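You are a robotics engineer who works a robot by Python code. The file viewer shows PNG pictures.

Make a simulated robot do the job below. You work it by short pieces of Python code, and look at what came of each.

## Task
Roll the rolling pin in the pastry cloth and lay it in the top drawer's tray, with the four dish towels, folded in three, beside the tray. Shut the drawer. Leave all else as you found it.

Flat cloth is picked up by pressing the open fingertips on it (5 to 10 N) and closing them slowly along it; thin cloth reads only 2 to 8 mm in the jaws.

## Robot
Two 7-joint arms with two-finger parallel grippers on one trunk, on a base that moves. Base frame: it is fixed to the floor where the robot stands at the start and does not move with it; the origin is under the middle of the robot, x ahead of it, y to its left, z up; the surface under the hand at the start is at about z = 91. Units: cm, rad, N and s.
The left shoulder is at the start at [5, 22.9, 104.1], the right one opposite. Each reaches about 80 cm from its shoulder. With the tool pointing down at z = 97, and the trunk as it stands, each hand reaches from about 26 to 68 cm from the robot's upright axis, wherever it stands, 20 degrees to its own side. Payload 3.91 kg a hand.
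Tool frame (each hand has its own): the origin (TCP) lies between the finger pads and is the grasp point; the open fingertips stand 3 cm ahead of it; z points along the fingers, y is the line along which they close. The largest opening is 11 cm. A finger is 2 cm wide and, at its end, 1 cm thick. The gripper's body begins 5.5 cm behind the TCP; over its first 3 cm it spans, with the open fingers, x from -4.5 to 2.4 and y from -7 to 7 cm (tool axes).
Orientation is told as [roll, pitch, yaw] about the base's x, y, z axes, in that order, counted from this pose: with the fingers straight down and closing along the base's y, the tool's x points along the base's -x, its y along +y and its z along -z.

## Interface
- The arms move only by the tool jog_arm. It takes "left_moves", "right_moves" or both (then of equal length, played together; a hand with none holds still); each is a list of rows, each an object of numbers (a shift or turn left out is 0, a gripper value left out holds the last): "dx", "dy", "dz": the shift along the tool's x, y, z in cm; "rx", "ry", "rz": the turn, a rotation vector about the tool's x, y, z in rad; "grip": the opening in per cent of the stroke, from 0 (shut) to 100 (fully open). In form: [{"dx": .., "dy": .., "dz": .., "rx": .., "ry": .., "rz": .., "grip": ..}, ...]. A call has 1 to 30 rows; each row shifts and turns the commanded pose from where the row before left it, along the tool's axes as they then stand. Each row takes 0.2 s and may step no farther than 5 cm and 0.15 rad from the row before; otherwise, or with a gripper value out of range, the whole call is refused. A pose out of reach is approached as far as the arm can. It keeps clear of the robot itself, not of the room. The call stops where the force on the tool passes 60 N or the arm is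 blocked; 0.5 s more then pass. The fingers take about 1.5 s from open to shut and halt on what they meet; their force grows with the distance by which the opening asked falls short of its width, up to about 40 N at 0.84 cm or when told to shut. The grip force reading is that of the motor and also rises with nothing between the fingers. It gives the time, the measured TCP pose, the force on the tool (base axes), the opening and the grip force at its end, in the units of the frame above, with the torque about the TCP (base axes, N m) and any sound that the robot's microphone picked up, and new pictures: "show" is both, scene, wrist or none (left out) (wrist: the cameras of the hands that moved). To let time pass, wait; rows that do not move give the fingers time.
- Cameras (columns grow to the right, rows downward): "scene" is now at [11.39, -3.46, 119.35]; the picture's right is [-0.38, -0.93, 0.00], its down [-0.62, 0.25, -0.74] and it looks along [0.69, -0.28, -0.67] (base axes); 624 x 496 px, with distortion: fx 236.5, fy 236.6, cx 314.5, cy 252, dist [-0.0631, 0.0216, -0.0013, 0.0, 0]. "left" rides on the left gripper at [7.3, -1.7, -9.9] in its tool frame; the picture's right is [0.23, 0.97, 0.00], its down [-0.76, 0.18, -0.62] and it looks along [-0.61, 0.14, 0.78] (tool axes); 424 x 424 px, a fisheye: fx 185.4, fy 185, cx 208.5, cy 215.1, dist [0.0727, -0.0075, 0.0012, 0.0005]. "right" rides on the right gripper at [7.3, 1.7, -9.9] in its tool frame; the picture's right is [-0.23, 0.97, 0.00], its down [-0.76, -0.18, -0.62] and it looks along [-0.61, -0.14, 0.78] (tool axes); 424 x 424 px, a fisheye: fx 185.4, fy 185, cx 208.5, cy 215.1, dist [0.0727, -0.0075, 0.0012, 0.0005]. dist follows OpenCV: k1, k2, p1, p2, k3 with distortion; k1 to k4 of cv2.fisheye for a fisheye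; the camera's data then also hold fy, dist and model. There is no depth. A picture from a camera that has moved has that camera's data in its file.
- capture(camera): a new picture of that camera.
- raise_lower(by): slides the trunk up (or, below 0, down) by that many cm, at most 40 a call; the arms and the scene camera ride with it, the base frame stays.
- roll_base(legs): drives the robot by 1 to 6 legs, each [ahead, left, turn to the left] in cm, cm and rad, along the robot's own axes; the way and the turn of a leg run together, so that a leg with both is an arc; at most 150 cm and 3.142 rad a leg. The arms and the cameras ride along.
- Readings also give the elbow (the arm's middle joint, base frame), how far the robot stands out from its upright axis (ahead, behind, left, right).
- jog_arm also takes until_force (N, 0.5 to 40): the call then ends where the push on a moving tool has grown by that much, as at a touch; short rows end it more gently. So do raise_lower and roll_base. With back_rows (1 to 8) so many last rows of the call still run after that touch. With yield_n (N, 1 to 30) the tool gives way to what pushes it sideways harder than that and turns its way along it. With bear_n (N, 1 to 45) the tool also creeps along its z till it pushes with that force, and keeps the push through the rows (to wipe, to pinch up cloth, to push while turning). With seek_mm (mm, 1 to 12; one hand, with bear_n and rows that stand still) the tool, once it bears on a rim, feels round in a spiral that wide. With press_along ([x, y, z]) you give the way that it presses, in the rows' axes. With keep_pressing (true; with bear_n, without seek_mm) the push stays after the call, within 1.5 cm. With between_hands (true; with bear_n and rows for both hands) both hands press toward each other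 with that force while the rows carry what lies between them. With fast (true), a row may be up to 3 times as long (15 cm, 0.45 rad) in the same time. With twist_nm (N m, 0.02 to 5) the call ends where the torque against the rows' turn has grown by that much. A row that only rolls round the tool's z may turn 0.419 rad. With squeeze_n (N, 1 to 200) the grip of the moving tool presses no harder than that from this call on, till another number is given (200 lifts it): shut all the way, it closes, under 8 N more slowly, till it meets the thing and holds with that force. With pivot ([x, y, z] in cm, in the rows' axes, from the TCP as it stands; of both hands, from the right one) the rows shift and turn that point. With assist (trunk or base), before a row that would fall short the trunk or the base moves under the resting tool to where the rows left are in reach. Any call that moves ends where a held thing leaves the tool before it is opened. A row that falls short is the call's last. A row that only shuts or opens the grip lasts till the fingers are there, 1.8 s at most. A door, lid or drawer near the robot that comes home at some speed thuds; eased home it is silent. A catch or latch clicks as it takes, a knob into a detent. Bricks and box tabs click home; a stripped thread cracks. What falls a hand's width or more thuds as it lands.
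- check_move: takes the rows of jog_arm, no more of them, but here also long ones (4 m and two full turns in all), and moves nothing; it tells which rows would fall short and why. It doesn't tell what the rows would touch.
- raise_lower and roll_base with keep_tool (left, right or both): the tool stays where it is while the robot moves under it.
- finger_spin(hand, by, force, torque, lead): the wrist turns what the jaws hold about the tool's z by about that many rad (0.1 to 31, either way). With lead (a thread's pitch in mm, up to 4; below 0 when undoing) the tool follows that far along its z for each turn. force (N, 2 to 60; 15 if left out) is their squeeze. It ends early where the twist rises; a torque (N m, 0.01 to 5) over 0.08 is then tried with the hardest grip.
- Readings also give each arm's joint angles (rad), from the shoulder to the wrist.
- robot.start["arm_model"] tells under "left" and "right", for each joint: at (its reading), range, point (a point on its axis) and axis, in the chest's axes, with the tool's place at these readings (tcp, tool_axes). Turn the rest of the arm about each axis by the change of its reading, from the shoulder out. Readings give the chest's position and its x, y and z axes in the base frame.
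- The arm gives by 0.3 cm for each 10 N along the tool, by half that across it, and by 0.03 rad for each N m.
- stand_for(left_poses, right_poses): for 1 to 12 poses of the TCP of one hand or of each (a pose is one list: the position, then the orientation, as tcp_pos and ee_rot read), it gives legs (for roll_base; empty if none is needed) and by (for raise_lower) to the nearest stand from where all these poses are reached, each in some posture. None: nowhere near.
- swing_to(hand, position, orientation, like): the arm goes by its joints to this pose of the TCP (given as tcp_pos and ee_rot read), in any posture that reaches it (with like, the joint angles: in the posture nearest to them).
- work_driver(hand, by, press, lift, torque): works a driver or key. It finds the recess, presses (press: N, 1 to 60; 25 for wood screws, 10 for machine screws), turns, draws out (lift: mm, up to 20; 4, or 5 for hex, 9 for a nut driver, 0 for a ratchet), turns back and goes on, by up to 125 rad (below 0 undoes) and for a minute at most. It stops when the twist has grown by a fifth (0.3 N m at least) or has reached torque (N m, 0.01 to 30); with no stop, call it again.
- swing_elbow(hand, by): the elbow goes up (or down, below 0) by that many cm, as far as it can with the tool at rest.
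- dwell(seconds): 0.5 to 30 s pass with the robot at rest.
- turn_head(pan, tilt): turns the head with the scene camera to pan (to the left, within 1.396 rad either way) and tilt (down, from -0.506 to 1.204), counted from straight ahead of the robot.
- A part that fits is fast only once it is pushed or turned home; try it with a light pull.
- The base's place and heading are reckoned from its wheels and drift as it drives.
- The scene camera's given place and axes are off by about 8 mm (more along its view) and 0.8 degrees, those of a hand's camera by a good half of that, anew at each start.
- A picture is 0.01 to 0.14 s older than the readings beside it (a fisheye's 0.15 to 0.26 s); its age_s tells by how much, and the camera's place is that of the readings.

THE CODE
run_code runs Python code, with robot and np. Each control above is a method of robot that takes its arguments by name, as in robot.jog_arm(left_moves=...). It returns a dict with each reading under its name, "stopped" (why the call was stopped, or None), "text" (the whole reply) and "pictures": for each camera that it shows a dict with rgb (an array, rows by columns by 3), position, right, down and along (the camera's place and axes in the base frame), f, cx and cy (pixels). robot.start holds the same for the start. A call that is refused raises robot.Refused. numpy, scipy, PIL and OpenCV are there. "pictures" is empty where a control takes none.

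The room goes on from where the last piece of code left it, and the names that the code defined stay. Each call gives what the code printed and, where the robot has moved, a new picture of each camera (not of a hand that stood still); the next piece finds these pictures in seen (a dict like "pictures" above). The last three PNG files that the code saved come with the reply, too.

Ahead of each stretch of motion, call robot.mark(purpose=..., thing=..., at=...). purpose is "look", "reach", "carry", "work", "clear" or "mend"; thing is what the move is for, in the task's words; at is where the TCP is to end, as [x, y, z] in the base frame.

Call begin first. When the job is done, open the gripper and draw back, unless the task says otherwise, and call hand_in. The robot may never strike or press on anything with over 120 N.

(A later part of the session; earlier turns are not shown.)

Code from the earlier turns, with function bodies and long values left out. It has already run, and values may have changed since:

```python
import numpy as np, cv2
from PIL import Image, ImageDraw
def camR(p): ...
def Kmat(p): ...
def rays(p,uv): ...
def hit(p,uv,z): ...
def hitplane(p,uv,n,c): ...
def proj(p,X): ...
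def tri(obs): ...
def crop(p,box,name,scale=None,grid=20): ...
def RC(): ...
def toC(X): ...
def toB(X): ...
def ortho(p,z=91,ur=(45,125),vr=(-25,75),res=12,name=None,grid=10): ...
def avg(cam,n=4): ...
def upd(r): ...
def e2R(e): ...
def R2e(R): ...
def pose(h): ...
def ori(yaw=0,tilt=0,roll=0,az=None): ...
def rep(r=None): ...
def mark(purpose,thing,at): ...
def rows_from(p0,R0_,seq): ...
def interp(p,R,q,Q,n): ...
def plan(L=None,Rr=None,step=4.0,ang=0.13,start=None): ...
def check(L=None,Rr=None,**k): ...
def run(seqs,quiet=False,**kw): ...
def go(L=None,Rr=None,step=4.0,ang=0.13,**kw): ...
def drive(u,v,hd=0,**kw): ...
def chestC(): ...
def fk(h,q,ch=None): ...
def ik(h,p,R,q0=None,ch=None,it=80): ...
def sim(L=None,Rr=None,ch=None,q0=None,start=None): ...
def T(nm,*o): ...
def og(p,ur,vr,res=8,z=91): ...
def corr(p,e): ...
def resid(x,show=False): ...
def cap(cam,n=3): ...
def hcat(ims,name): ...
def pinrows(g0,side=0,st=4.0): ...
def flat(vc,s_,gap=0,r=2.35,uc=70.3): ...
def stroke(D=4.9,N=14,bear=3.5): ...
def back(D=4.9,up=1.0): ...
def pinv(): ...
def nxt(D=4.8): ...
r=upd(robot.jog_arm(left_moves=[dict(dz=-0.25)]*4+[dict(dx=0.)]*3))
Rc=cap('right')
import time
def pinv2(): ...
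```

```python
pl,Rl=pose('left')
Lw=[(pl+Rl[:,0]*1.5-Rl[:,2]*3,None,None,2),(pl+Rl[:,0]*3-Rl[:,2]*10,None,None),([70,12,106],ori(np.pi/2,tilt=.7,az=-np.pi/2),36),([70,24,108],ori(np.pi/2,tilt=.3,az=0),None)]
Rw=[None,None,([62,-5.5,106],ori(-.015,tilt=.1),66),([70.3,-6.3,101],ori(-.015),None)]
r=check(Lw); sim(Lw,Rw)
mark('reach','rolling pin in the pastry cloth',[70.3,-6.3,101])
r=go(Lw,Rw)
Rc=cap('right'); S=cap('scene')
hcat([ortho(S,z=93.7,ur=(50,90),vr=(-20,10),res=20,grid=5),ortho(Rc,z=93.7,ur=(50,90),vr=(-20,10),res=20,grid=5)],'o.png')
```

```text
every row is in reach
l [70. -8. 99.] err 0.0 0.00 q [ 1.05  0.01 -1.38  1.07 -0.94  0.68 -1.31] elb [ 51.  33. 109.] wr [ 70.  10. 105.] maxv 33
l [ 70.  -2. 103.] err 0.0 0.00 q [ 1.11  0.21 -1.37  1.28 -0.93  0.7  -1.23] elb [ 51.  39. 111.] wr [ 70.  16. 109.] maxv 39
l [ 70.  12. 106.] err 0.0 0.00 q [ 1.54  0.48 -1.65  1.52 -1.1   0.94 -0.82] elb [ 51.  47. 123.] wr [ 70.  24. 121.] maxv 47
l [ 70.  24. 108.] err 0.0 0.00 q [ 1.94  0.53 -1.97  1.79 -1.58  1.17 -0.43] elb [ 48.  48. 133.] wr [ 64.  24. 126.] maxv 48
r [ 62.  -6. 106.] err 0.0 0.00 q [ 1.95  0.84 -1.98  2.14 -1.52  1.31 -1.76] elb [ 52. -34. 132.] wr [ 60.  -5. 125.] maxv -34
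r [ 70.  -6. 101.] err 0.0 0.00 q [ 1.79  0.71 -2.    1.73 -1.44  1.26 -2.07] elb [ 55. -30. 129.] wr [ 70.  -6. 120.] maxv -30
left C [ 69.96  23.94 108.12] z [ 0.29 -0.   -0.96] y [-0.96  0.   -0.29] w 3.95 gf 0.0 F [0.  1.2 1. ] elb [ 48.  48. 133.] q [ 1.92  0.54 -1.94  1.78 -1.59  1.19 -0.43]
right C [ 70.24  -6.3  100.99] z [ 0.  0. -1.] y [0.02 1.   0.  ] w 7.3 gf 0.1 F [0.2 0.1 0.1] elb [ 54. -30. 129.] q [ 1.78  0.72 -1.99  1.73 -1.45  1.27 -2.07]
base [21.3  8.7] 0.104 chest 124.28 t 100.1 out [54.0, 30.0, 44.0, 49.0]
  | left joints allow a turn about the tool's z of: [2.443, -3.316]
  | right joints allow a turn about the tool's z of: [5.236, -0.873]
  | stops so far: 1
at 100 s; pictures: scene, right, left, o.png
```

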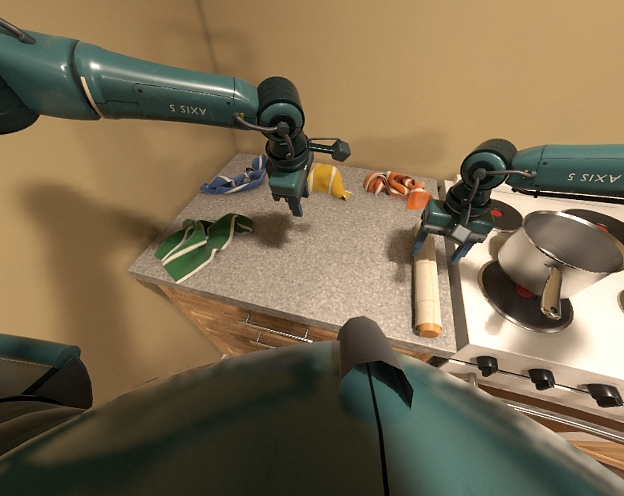

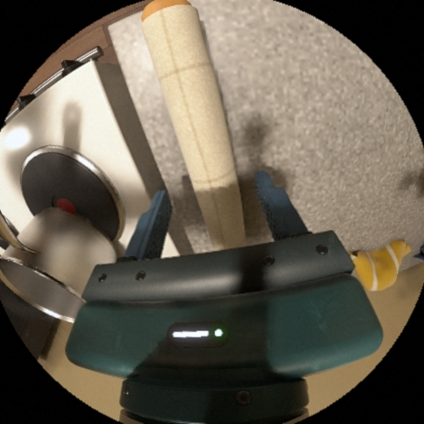

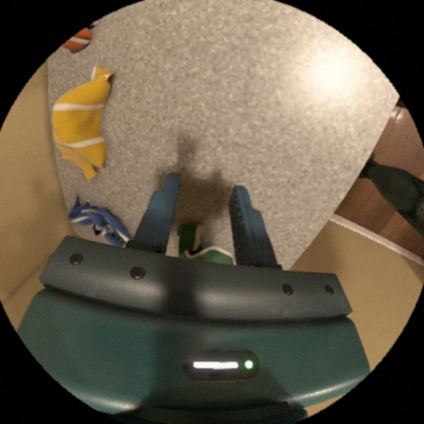

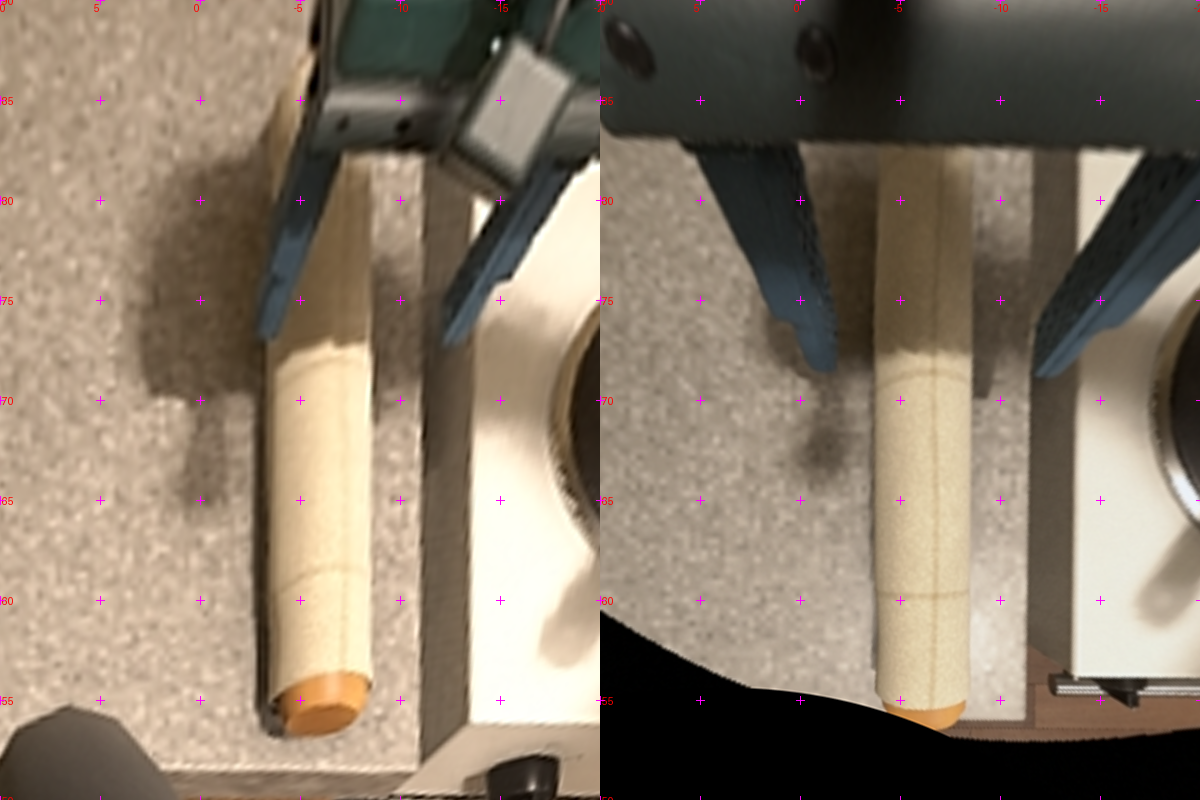

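```python
Rg=ori(-.015,roll=.38); cg=np.array([70.4,-6.25,93.7]); pg=cg-Rg[:,2]*2.2
mark('reach','rolling pin in the pastry cloth',pg)
r=go(Rr=[(pg-Rg[:,2]*3.5,Rg,58),(pg,Rg,None,1.5)])
r=go(Rr=[(None,None,0)],squeeze_n=30)
mark('carry','rolling pin in the pastry cloth',[66,0,110])
r=go(Rr=[([70.4,-6.6,96.8],ori(-.015),None,1),([69,-3,104],None,None,3),([66,0,110],None,None,3)])
S=cap('scene'); crop(S,(320,150,500,340),'c.png')
```

```text
left C [ 69.96  23.93 108.12] z [ 0.29 -0.   -0.96] y [-0.96  0.   -0.29] w 3.95 gf 0.1 F [-0.2  1.1  1. ] elb [ 48.  48. 133.] q [ 1.92  0.54 -1.94  1.78 -1.59  1.19 -0.43]
right C [70.3  -5.36 95.83] z [-0.01 -0.38 -0.93] y [ 0.02  0.93 -0.38] w 6.42 gf 0.0 F [0.1 0.  0.3] elb [ 58. -22. 127.] q [ 1.71  0.42 -2.12  1.56 -1.56  1.45 -1.91]
base [21.3  8.7] 0.104 chest 124.28 t 101.8 out [54.0, 30.0, 44.0, 41.0]
  | right joints allow a turn about the tool's z of: [4.887, -1.047]
  | stops so far: 1
left C [ 69.97  23.93 108.12] z [ 0.29 -0.   -0.96] y [-0.96  0.   -0.29] w 3.95 gf 0.1 F [-0.1  1.   1.1] elb [ 48.  48. 133.] q [ 1.92  0.54 -1.94  1.78 -1.59  1.19 -0.43]
right C [70.3  -5.36 95.83] z [-0.01 -0.37 -0.93] y [ 0.01  0.93 -0.37] w 4.52 gf 27.2 F [ 0.  -0.1  0.4] elb [ 58. -22. 127.] q [ 1.71  0.42 -2.12  1.56 -1.56  1.45 -1.91]
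base [21.3  8.7] 0.104 chest 124.28 t 102.8 out [54.0, 30.0, 44.0, 41.0]
  | right joints allow a turn about the tool's z of: [4.887, -1.047]
  | stops so far: 1
left C [ 70.03  23.95 108.06] z [ 0.29 -0.   -0.96] y [-0.96  0.   -0.29] w 3.95 gf 0.0 F [0.  1.2 1. ] elb [ 48.  48. 133.] q [ 1.92  0.54 -1.94  1.78 -1.59  1.19 -0.43]
right C [ 66.08  -0.11 109.89] z [-0.  0. -1.] y [0.01 1.   0.  ] w 4.52 gf 27.1 F [ 0.4 -0.2 -3.1] elb [ 55. -28. 133.] q [ 1.94  0.61 -1.88  1.83 -1.3   1.41 -1.88]
base [21.3  8.7] 0.104 chest 124.25 t 105.2 out [54.0, 30.0, 44.0, 46.0]
  | right joints allow a turn about the tool's z of: [5.061, -1.047]
  | stops so far: 1
at 106 s; pictures: scene, right, c.png
```

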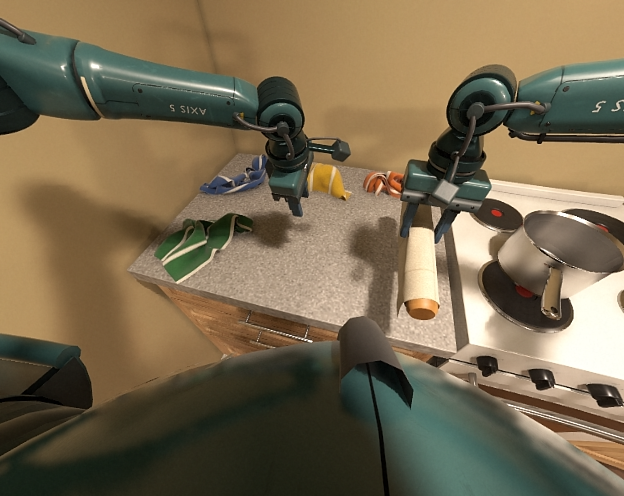

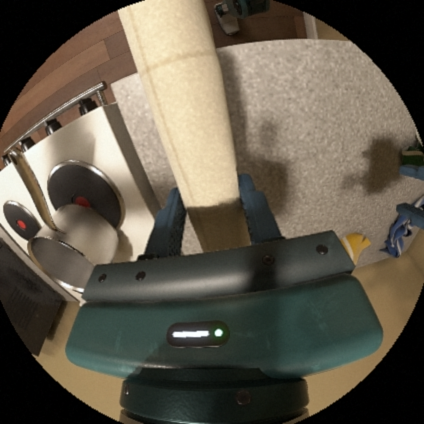

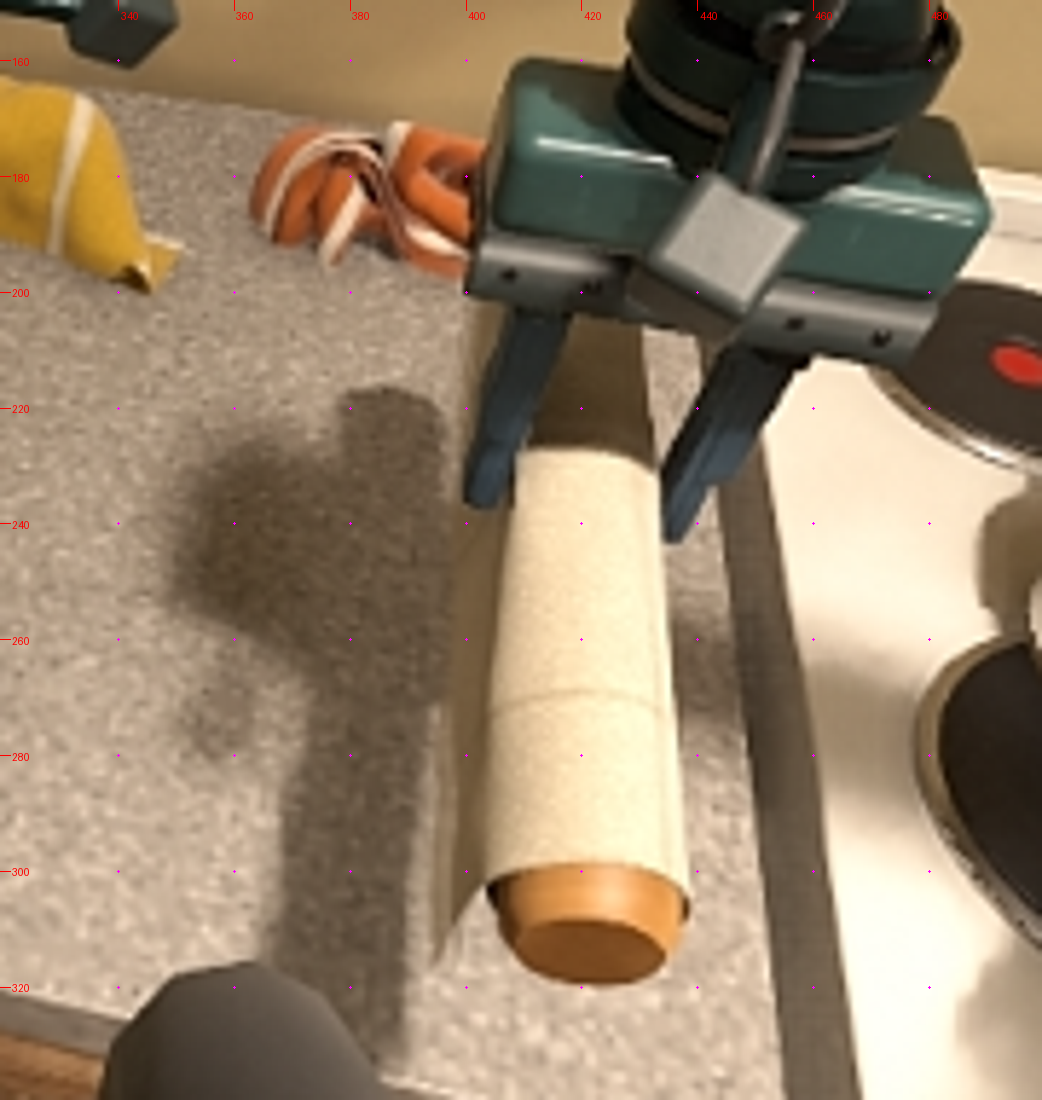

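```python
Rd=ori(np.pi/2,tilt=.7,az=0); hb=np.array([51.0,25.5,82.7]); pd=hb-Rd[:,2]*1.6
ch=(np.array([-12,7,124.]),np.eye(3))
sim(L=[([37,22,108],ori(np.pi/2,tilt=.3,az=0),0),(pd-Rd[:,2]*8,Rd,0),(pd,Rd,0),(pd-[20,0,0],Rd,0),(pd-[30,0,0],Rd,0),(pd-[36,0,0],Rd,0),(pd-[40,0,0],Rd,0)],ch=ch)
mark('reach','top drawer',pd)
r=drive(-11,7,0)
S=cap('scene'); Lc=cap('left'); crop(S,(180,200,460,400),'c.png')
```

```text
l [ 37.  22. 108.] err 0.0 0.00 q [ 1.95  0.66 -1.98  1.88 -1.62  1.21 -0.36] elb [ 17.  48. 133.] wr [ 31.  22. 126.] maxv 48
l [45. 26. 90.] err 0.0 0.00 q [ 1.53  0.61 -2.15  1.65 -2.56  0.82  0.09] elb [ 19.  46. 122.] wr [ 33.  25. 105.] maxv 48
l [50. 26. 84.] err 0.0 0.00 q [ 1.38  0.44 -2.16  1.26 -2.52  0.62  0.04] elb [ 21.  42. 117.] wr [38. 25. 98.] maxv 42
l [30. 26. 84.] err 0.9 0.08 q [ 1.58  0.49 -2.53  2.   -2.82  1.06  0.67] elb [ 21.  43. 123.] wr [ 19.  24. 100.] maxv 45
l [20. 26. 84.] err 2.2 0.15 q [ 1.48  0.43 -2.53  2.24 -2.82  1.39  0.79] elb [ 21.  42. 120.] wr [ 10.  22. 100.] maxv 42
l [14. 26. 84.] err 3.0 0.18 q [ 1.36  0.34 -2.53  2.34 -2.82  1.63  0.91] elb [ 22.  39. 116.] wr [  4.  20. 101.] maxv 39
l [10. 26. 84.] err 3.6 0.19 q [ 1.26  0.27 -2.53  2.38 -2.82  1.79  0.98] elb [ 21.  37. 113.] wr [  0.  19. 101.] maxv 37
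left C [ 39.11  17.11 108.03] z [ 0.29 -0.03 -0.96] y [-0.95  0.1  -0.29] w 3.95 gf 0.0 F [0.3 0.9 0.9] elb [ 20.  44. 133.] q [ 1.92  0.54 -1.94  1.78 -1.59  1.19 -0.43]
right C [ 32.7   -6.42 109.99] z [-0.  0. -1.] y [0.11 0.99 0.  ] w 4.52 gf 27.6 F [ 0.3 -0.3 -2.9] elb [ 19. -33. 133.] q [ 1.94  0.61 -1.88  1.83 -1.29  1.41 -1.88]
base [-11.2   6.5] 0.001 chest 124.25 t 117.8 out [54.0, 30.0, 44.0, 46.0]
  | stops so far: 1
at 118 s; pictures: scene, right, left, c.png
```

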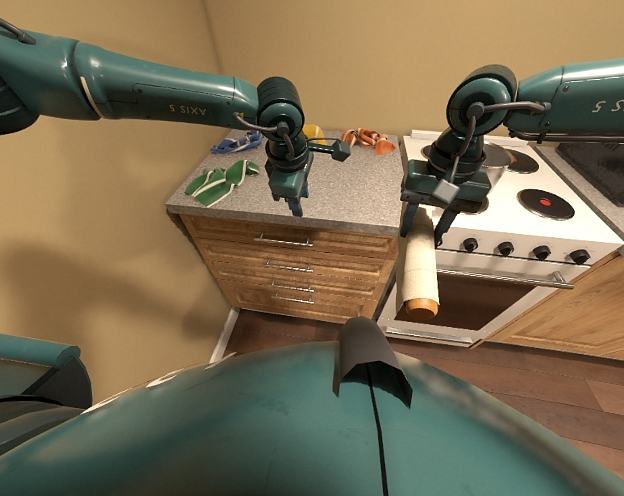

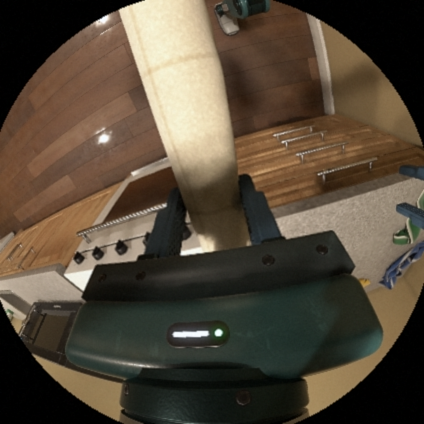

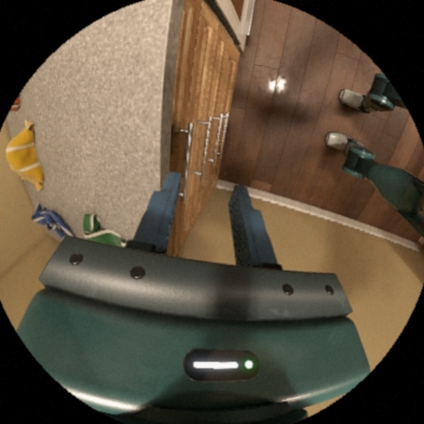

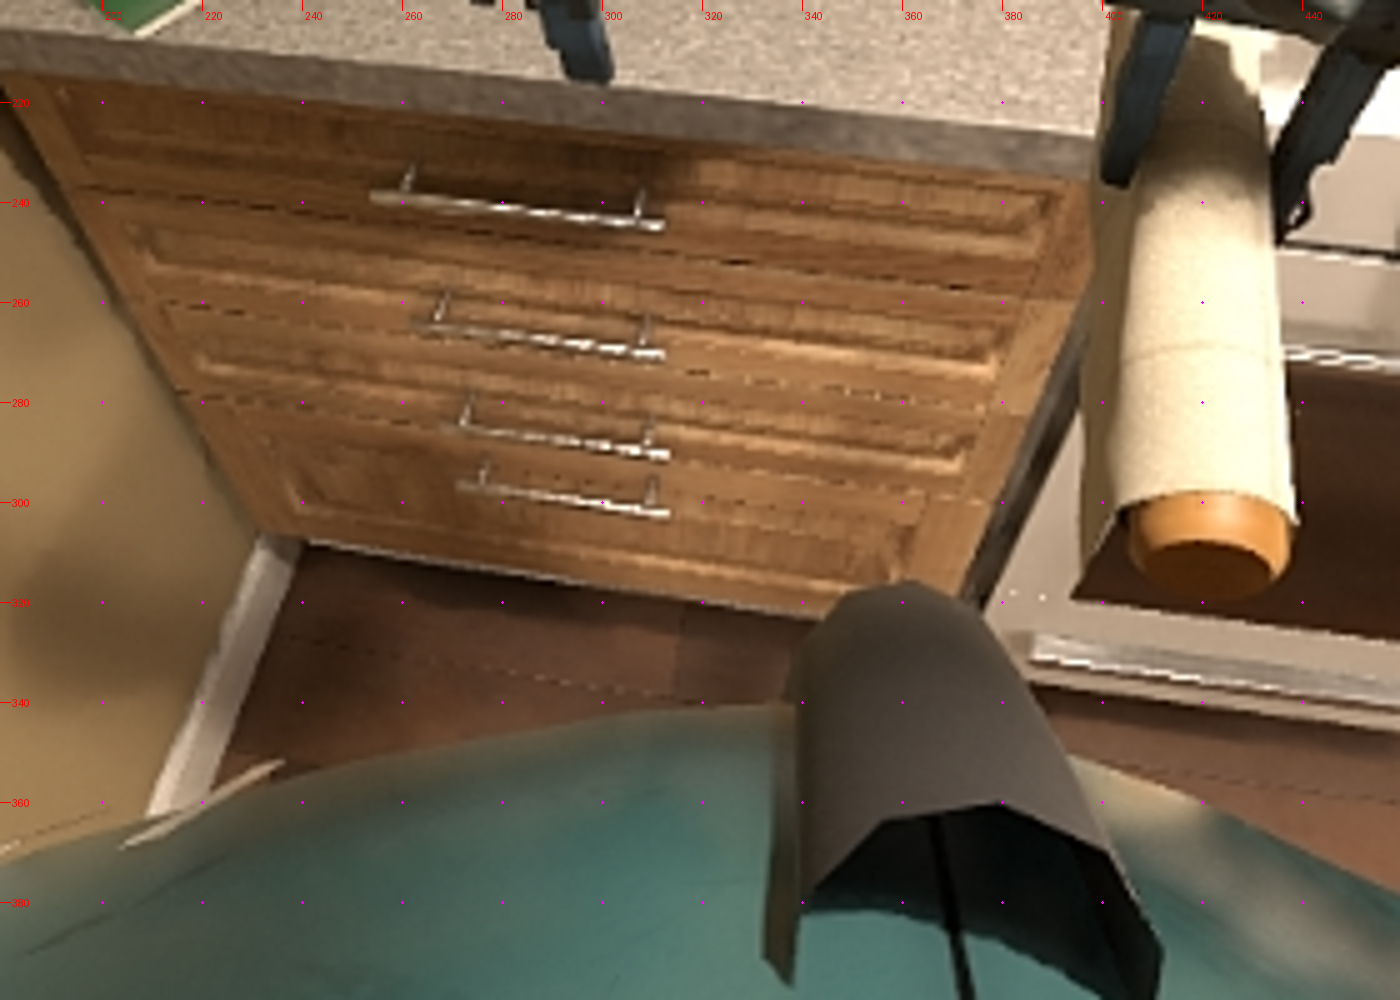

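```python
Rc=cap('right')
hcat([crop(Lc,(150,90,250,220),None,scale=6,grid=10),crop(Rc,(280,120,400,200),None,scale=6,grid=10)],'c.png')
T('hR',(S,(312.3,244.6)),(Lc,(191,121.5)),(Rc,(318,173.5)))
T('hL',(S,(253.8,238.3)),(Lc,(183,197)),(Rc,(377,159)))
def Rdd(t): return ori(np.pi/2,tilt=t,az=0)
def hp(u,t,ext=1.5): return np.array([u,25.5,82.7])-Rdd(t)[:,2]*(3-ext)
W=[(hp(51,.6)-Rdd(.6)[:,2]*8,Rdd(.6),None),(hp(51,.6),Rdd(.6),None),(hp(41,.5),Rdd(.5),None),(hp(31,.3),Rdd(.3),None),(hp(21,.1),Rdd(.1),None),(hp(15,0),Rdd(0),None),(hp(11,0),Rdd(0),None)]
sim(L=W); r=check(L=W)
```

```text
hR [51.1 16.5 80.6] B [53.4 -5.5 80.6] [0.05 0.13 0.17]
hL [51.9 36.5 79.7] B [62.3 12.4 79.7] [0.33 0.68 0.45]
l [46. 26. 91.] err 0.0 0.00 q [ 1.57  0.61 -2.16  1.62 -2.35  0.79 -0.06] elb [ 20.  46. 123.] wr [ 35.  25. 106.] maxv 46
l [50. 26. 84.] err 0.0 0.00 q [ 1.41  0.44 -2.17  1.24 -2.3   0.61 -0.14] elb [ 22.  41. 118.] wr [ 39.  25. 100.] maxv 41
l [40. 26. 84.] err 0.0 0.00 q [ 1.45  0.61 -2.19  1.65 -2.43  0.79  0.03] elb [ 20.  46. 120.] wr [ 31.  25. 101.] maxv 46
l [31. 26. 84.] err 0.0 0.00 q [ 1.48  0.7  -2.24  1.92 -2.32  0.9   0.03] elb [ 18.  48. 121.] wr [ 25.  25. 102.] maxv 48
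l [21. 26. 84.] err 0.0 0.00 q [ 1.48  0.76 -2.29  2.13 -2.24  0.98  0.06] elb [ 17.  50. 121.] wr [ 19.  25. 103.] maxv 50
l [15. 26. 84.] err 0.0 0.00 q [ 1.44  0.79 -2.32  2.24 -2.25  1.02  0.12] elb [ 16.  50. 120.] wr [ 15.  25. 103.] maxv 50
l [11. 26. 84.] err 0.0 0.00 q [ 1.38  0.81 -2.35  2.34 -2.39  1.08  0.24] elb [ 16.  51. 119.] wr [ 11.  25. 103.] maxv 51
every row is in reach
at 118 s; pictures: scene, c.png
```

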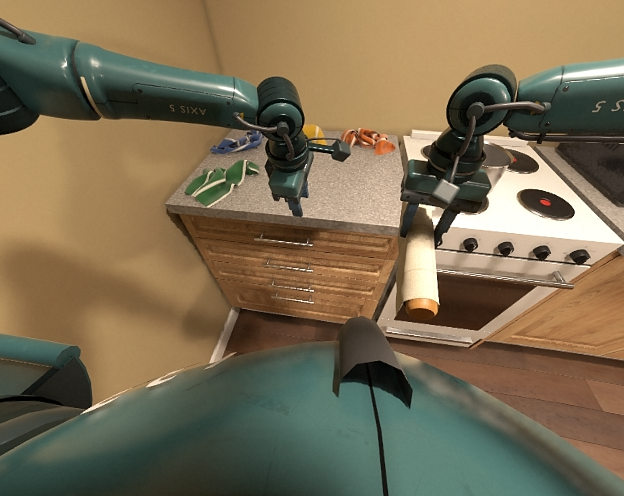

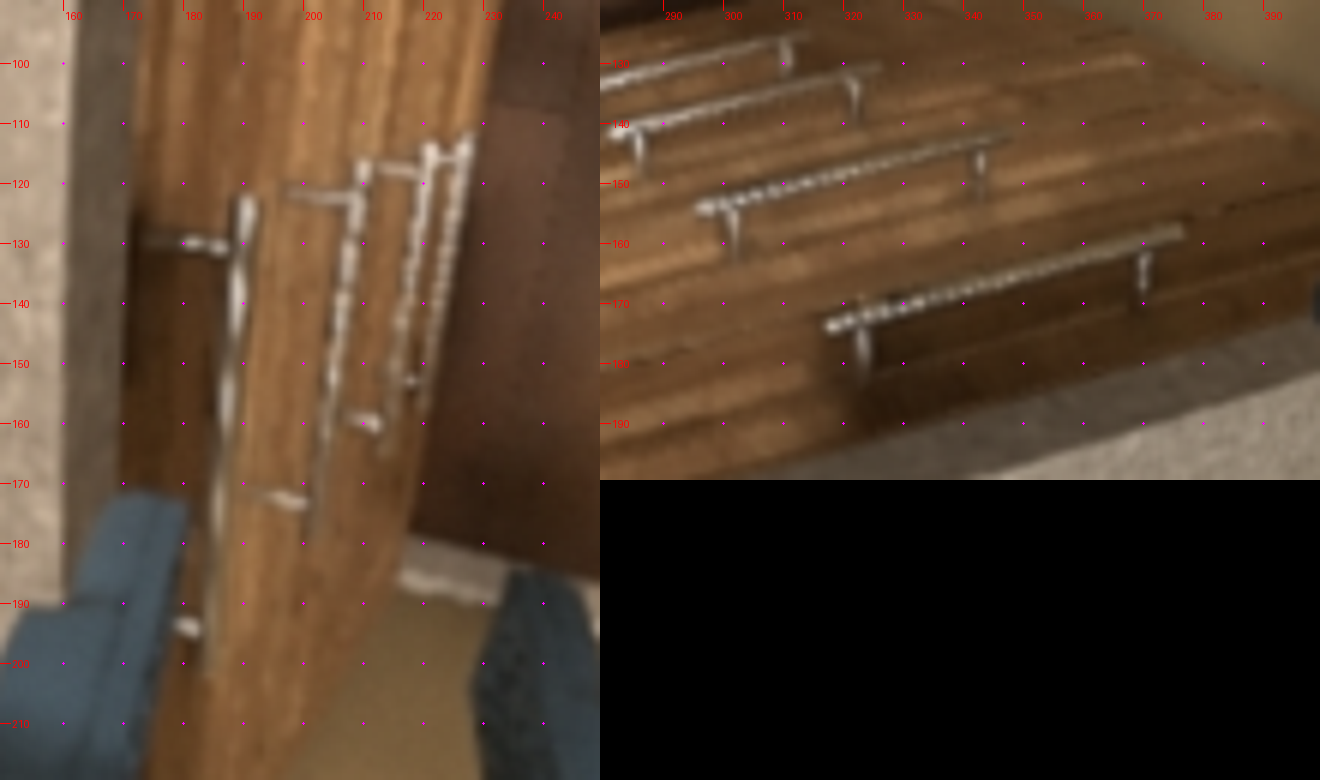

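```python
def hp(u,t,ext=1.5): return np.array([u,26.3,80.5])-Rdd(t)[:,2]*(3-ext)
W=[(hp(51.2,.75)-Rdd(.75)[:,2]*8,Rdd(.75),None),(hp(51.2,.75),Rdd(.75),None),(hp(43,.7),Rdd(.7),None),(hp(33,.45),Rdd(.45),None),(hp(23,.3),Rdd(.3),None),(hp(15,.3),Rdd(.3),None),(hp(11,.3),Rdd(.3),None)]
sim(L=W); r=check(L=W)
ortho(S,z=91.1,ur=(45,125),vr=(-25,75),res=10,name='o.png')
r=go(L=[([40,24,98],Rdd(.55),36),(hp(51.2,.75)-Rdd(.75)[:,2]*6,Rdd(.75),None)])
Lc=cap('left'); Rc=cap('right'); S=cap('scene')
I=crop(Lc,(130,60,300,270),None,scale=5,grid=10); d=ImageDraw.Draw(I)
for v in np.arange(16.5,36.6,2):
    x,y=(proj(Lc,toB([51.2,v,80.5]))[0]-[130,60]+.5)*5; d.ellipse([x-2,y-2,x+2,y+2],fill=(0,255,0))
I.save('c.png')
```

```text
l [45. 26. 87.] err 0.0 0.00 q [ 1.44  0.64 -2.15  1.65 -2.75  0.82  0.2 ] elb [ 19.  47. 120.] wr [ 32.  26. 101.] maxv 47
l [50. 26. 82.] err 0.0 0.00 q [ 1.3   0.46 -2.15  1.23 -2.72  0.6   0.18] elb [ 21.  42. 116.] wr [37. 26. 95.] maxv 42
l [42. 26. 82.] err 0.1 0.01 q [ 1.36  0.58 -2.23  1.58 -2.82  0.78  0.32] elb [ 20.  45. 117.] wr [30. 26. 96.] maxv 45
l [32. 26. 82.] err 0.0 0.00 q [ 1.44  0.67 -2.31  1.87 -2.6   0.86  0.24] elb [ 19.  48. 120.] wr [24. 26. 99.] maxv 48
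l [23. 26. 82.] err 0.0 0.00 q [ 1.42  0.75 -2.36  2.11 -2.6   0.97  0.29] elb [ 17.  49. 119.] wr [ 17.  26. 100.] maxv 49
l [15. 26. 82.] err 0.1 0.01 q [ 1.27  0.82 -2.37  2.3  -2.82  1.16  0.4 ] elb [ 15.  51. 116.] wr [  9.  26. 100.] maxv 51
l [11. 26. 82.] err 0.8 0.06 q [ 1.34  0.67 -2.53  2.36 -2.82  1.22  0.61] elb [ 18.  48. 117.] wr [  6.  25. 101.] maxv 48
left hand would fall short: row 7 (row 7: joint 5 at its end (1 is at the shoulder); short by 3.1 cm and 0.0 rad; another posture of the arm reaches the last pose; with assist the robot looks for a place from which the rows are in reach)
left C [45.97 26.3  86.05] z [ 0.68 -0.   -0.73] y [-0.73 -0.   -0.68] w 3.95 gf 0.2 F [0.6 2.6 2.8] elb [ 20.  46. 119.] q [ 1.4   0.61 -2.14  1.56 -2.76  0.77  0.19]
right C [ 32.65  -6.42 110.02] z [-0.  0. -1.] y [0.11 0.99 0.  ] w 4.52 gf 27.7 F [ 0.2 -0.2 -3.1] elb [ 19. -33. 133.] q [ 1.94  0.61 -1.88  1.83 -1.29  1.41 -1.88]
base [-11.2   6.5] 0.001 chest 124.19 t 120.0 out [62.0, 30.0, 47.0, 46.0]
  | left joints allow a turn about the tool's z of: [3.491, -3.491]
  | stops so far: 1
at 120 s; pictures: scene, left, o.png, c.png
```

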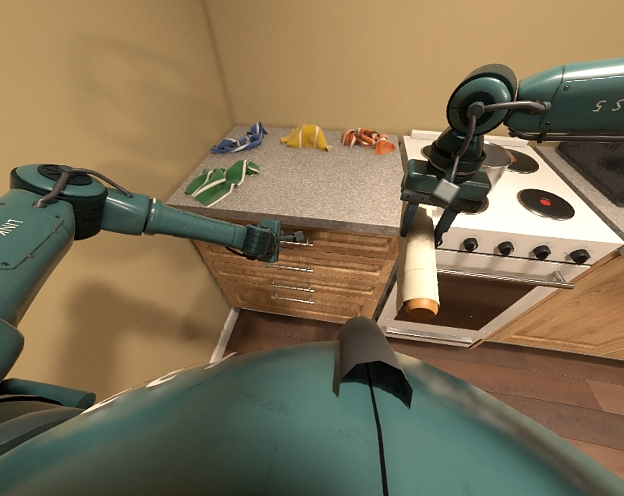

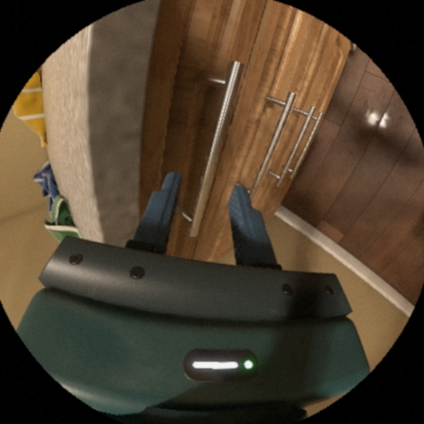

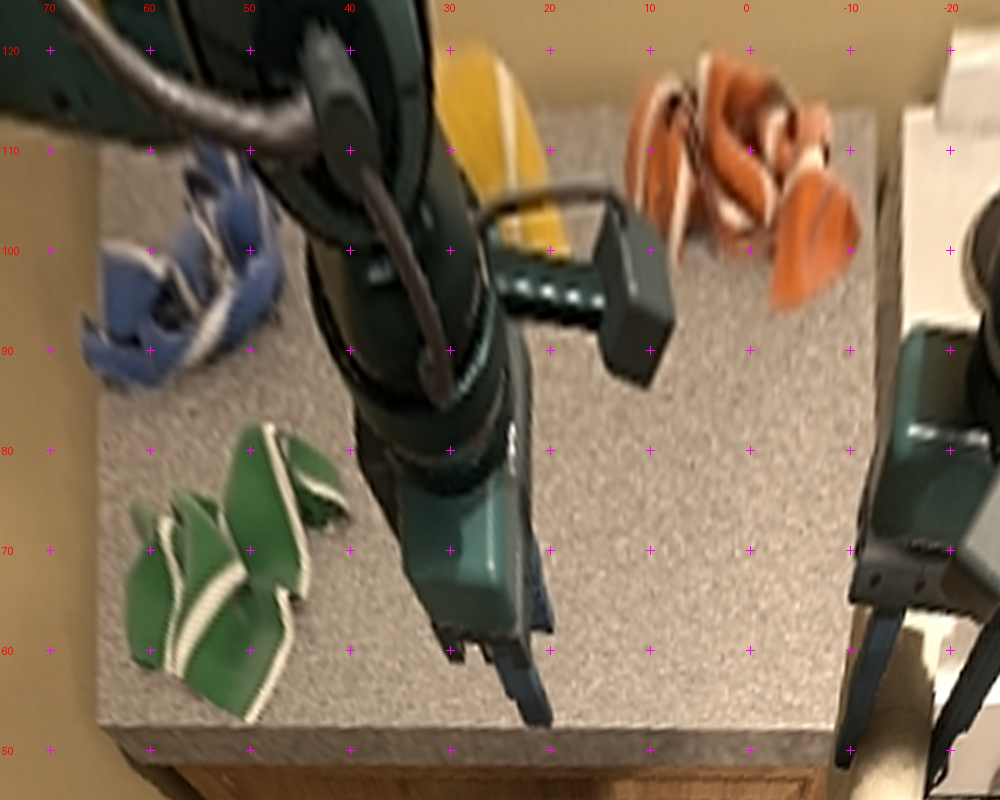

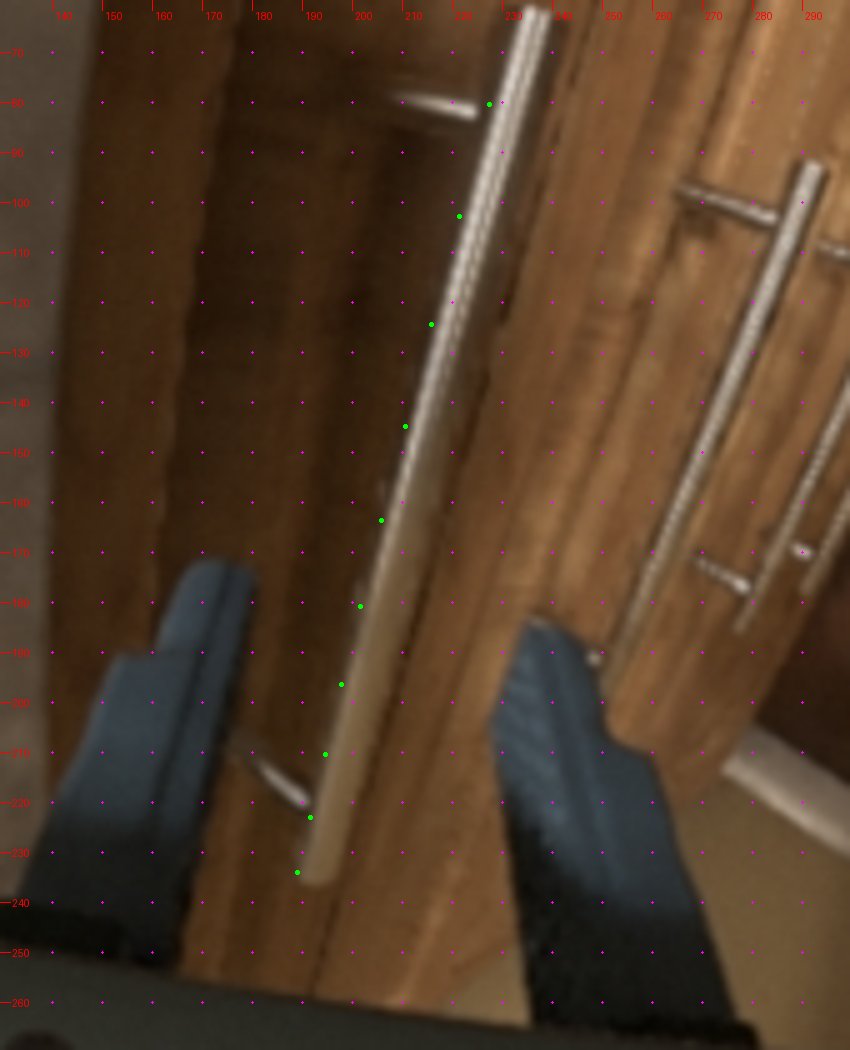

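```python
a,e1=tri([(Lc,(237,61)),(S,(312.3,244.6)),(Rc,(318,173.5))]); b,e2=tri([(Lc,(192.5,235)),(S,(253.8,238.3)),(Rc,(377,159))])
a,b=toC(a),toC(b); print(a.round(2),b.round(2),e1,e2)
hb=(a+b)/2
# put the bar on the hand camera's own sight plane
n=np.cross(*toC(rays(Lc,[(237,61),(192.5,235)]))); n/=np.linalg.norm(n); hb=hb-n*((hb-toC(Lc['position']))@n); print(hb.round(2))
def hp(u,t,ext=1.5): return np.array([u,hb[1],hb[2]])-Rdd(t)[:,2]*(3-ext)
mark('reach','top drawer',hp(hb[0],.75))
r=go(L=[(hp(hb[0],.75)-Rdd(.75)[:,2]*3,None,30,1.5),(hp(hb[0],.75),None,None,1)],until_force=8)
if not r['stopped']: r=go(L=[(None,None,0)],squeeze_n=25)
```

```text
[51.35 16.64 80.18] [51.37 36.56 80.24] [0.26793217952310233, 0.08315880304206738, 0.21403936322190023] [0.47789743664673956, 0.03335141127856244, 0.4953793197001403]
[51.07 26.6  80.  ]
left C [50.11 26.6  81.07] z [ 0.68 -0.   -0.73] y [-0.73 -0.   -0.68] w 3.34 gf 0.1 F [1.1 2.4 3. ] elb [ 21.  42. 115.] q [ 1.27  0.47 -2.12  1.22 -2.74  0.6   0.16]
right C [ 32.66  -6.43 110.01] z [-0.  0. -1.] y [0.11 0.99 0.  ] w 4.52 gf 27.6 F [ 0.3 -0.1 -3.1] elb [ 19. -33. 133.] q [ 1.94  0.61 -1.88  1.83 -1.29  1.41 -1.88]
base [-11.2   6.5] 0.001 chest 124.19 t 123.0 out [65.0, 30.0, 43.0, 46.0]
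  | left joints allow a turn about the tool's z of: [3.491, -3.665]
  | stops so far: 1
left C [50.17 26.59 81.06] z [ 0.68 -0.   -0.73] y [-0.73  0.   -0.68] w 1.18 gf 24.4 F [1.  2.5 3.8] elb [ 21.  42. 115.] q [ 1.27  0.47 -2.12  1.22 -2.74  0.6   0.15]
right C [ 32.65  -6.43 110.01] z [-0.  0. -1.] y [0.11 0.99 0.  ] w 4.52 gf 27.3 F [ 0.3 -0.2 -3.1] elb [ 19. -33. 133.] q [ 1.94  0.61 -1.88  1.83 -1.29  1.41 -1.88]
base [-11.2   6.5] 0.001 chest 124.19 t 124.3 out [65.0, 30.0, 43.0, 46.0]
  | left joints allow a turn about the tool's z of: [3.491, -3.665]
  | stops so far: 1
at 124 s; pictures: scene, left
```

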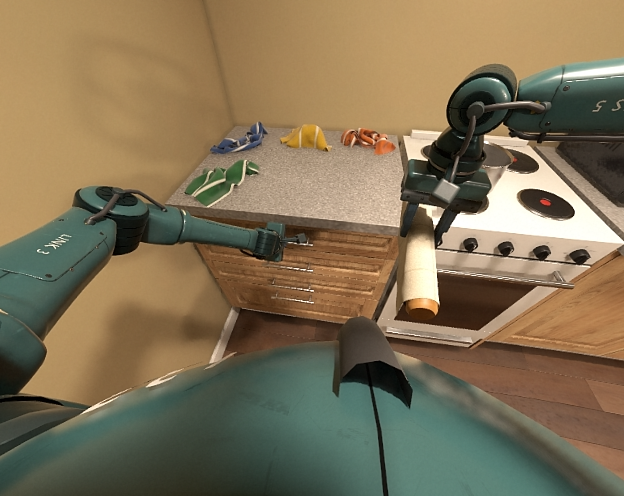

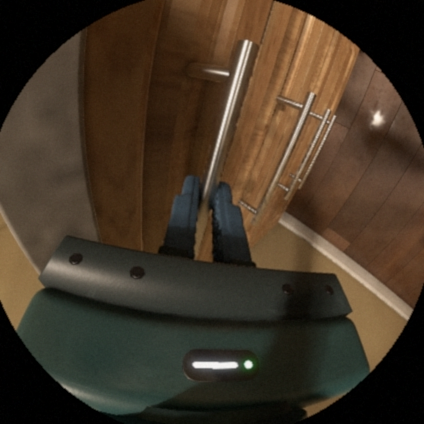

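```python
mark('work','top drawer',hp(31,.42))
r=go(L=[(hp(49.5,.75),Rdd(.75),None,.5),(hp(44,.7),Rdd(.7),None,1.5),(hp(31,.42),Rdd(.42),None,2)])
S=cap('scene'); crop(S,(140,170,460,360),'c.png')
```

```text
left C [30.61 26.74 81.9 ] z [ 0.42  0.01 -0.91] y [-0.91  0.   -0.42] w 1.18 gf 23.9 F [ 2.5  6.8 12.9] elb [ 16.  50. 117.] q [ 1.32  0.76 -2.16  1.92 -2.62  0.94  0.12]
right C [ 32.6   -6.41 110.02] z [-0.  0. -1.] y [0.11 0.99 0.  ] w 4.52 gf 27.4 F [-0.1 -0.1 -3.1] elb [ 19. -33. 133.] q [ 1.94  0.61 -1.88  1.83 -1.3   1.41 -1.88]
base [-11.2   6.5] 0.001 chest 124.34 t 127.9 out [48.0, 30.0, 50.0, 46.0]
  | left joints allow a turn about the tool's z of: [3.491, -3.84]
  | stops so far: 1
at 128 s; pictures: scene, left, c.png
```

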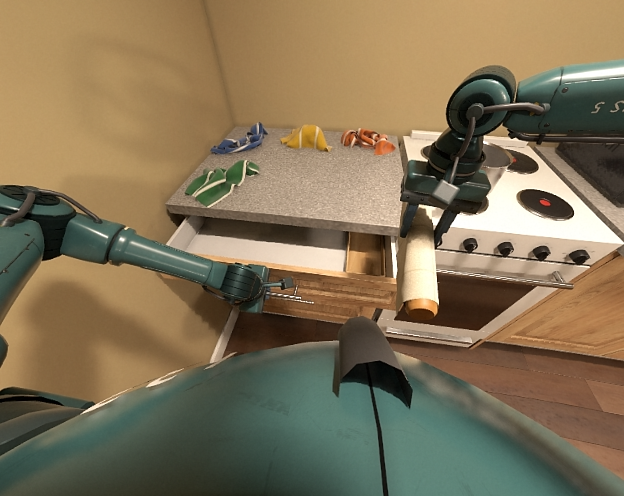

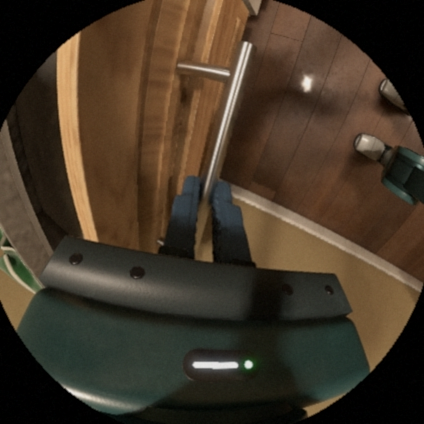

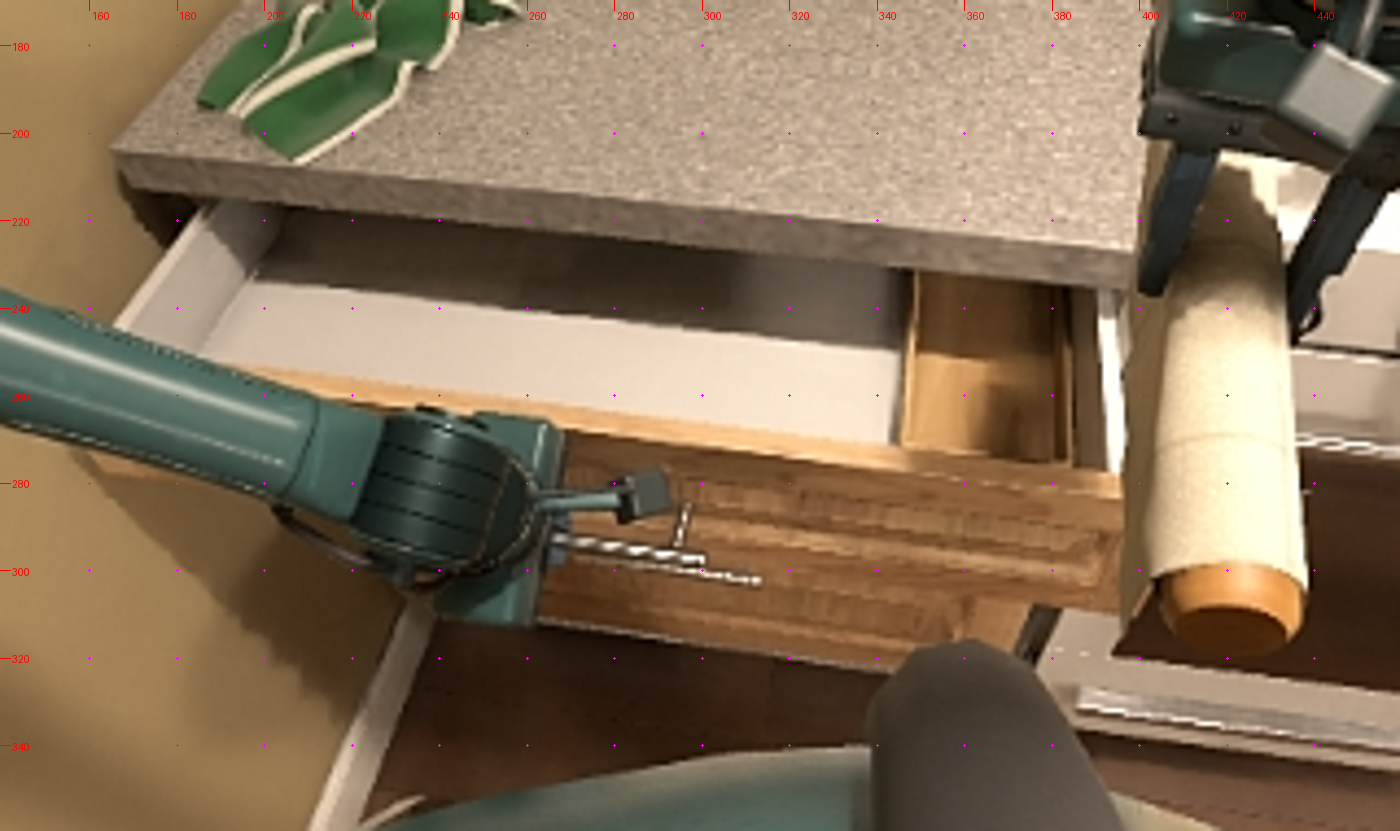

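```python
p,R=pose('left')
mark('work','top drawer',p+[-15.5,0,.4])
W=[(p+[-7,0.05,.35],Rdd(.3),None,1.5),(p+[-15.5,0.1,.4],Rdd(.27),None,1.2)]
r=check(L=W)
r=go(L=W)
S=cap('scene'); crop(S,(140,170,460,360),'c.png'); Rc=cap('right')
```

```text
every row is in reach
left C [15.12 26.82 82.07] z [ 0.26  0.   -0.97] y [-0.97  0.   -0.26] w 1.18 gf 23.4 F [3.4 3.6 1.1] elb [ 12.  53. 115.] q [ 1.15  0.92 -2.18  2.28 -2.76  1.16  0.22]
right C [ 32.67  -6.42 109.99] z [-0.  0. -1.] y [0.11 0.99 0.  ] w 4.52 gf 27.0 F [ 0.1 -0.2 -2.9] elb [ 19. -33. 133.] q [ 1.94  0.61 -1.88  1.83 -1.29  1.41 -1.88]
base [-11.2   6.5] 0.001 chest 124.27 t 131.0 out [48.0, 30.0, 54.0, 46.0]
  | left joints allow a turn about the tool's z of: [3.491, -3.491]
  | stops so far: 1
at 131 s; pictures: scene, left, c.png
```

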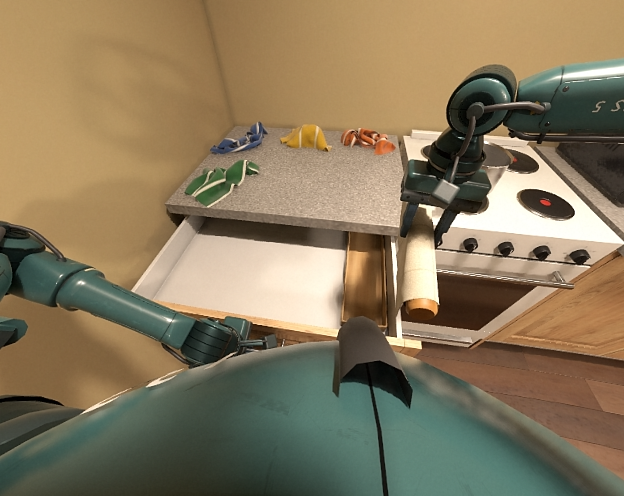

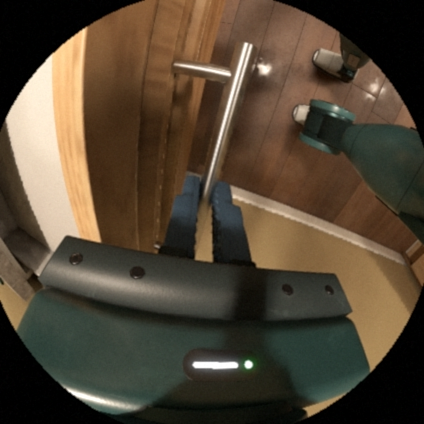

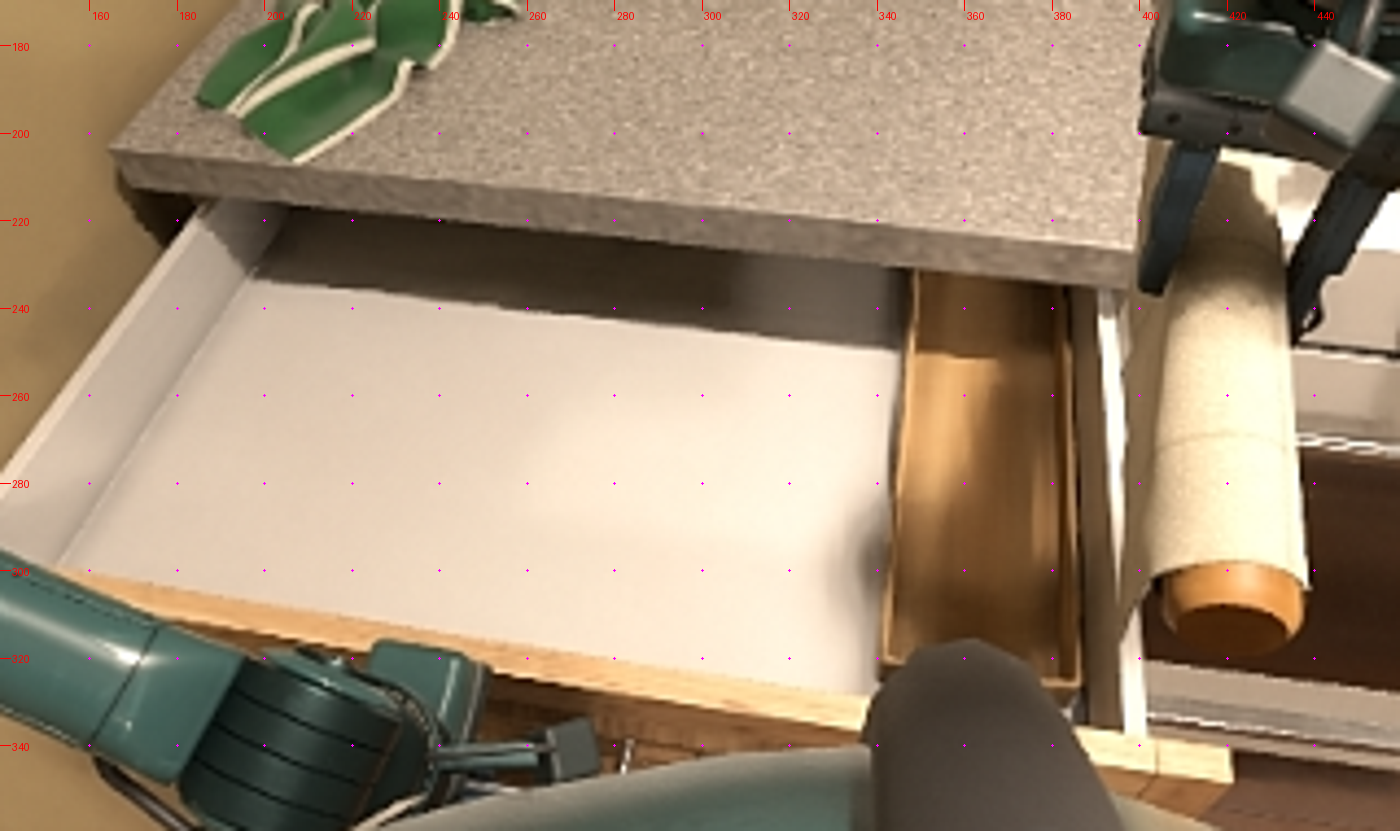

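```python
crop(Rc,(60,20,424,290),'r.png')
crop(S,(325,215,415,345),'c.png',grid=10)
```

```text
at 131 s; pictures: r.png, c.png
```

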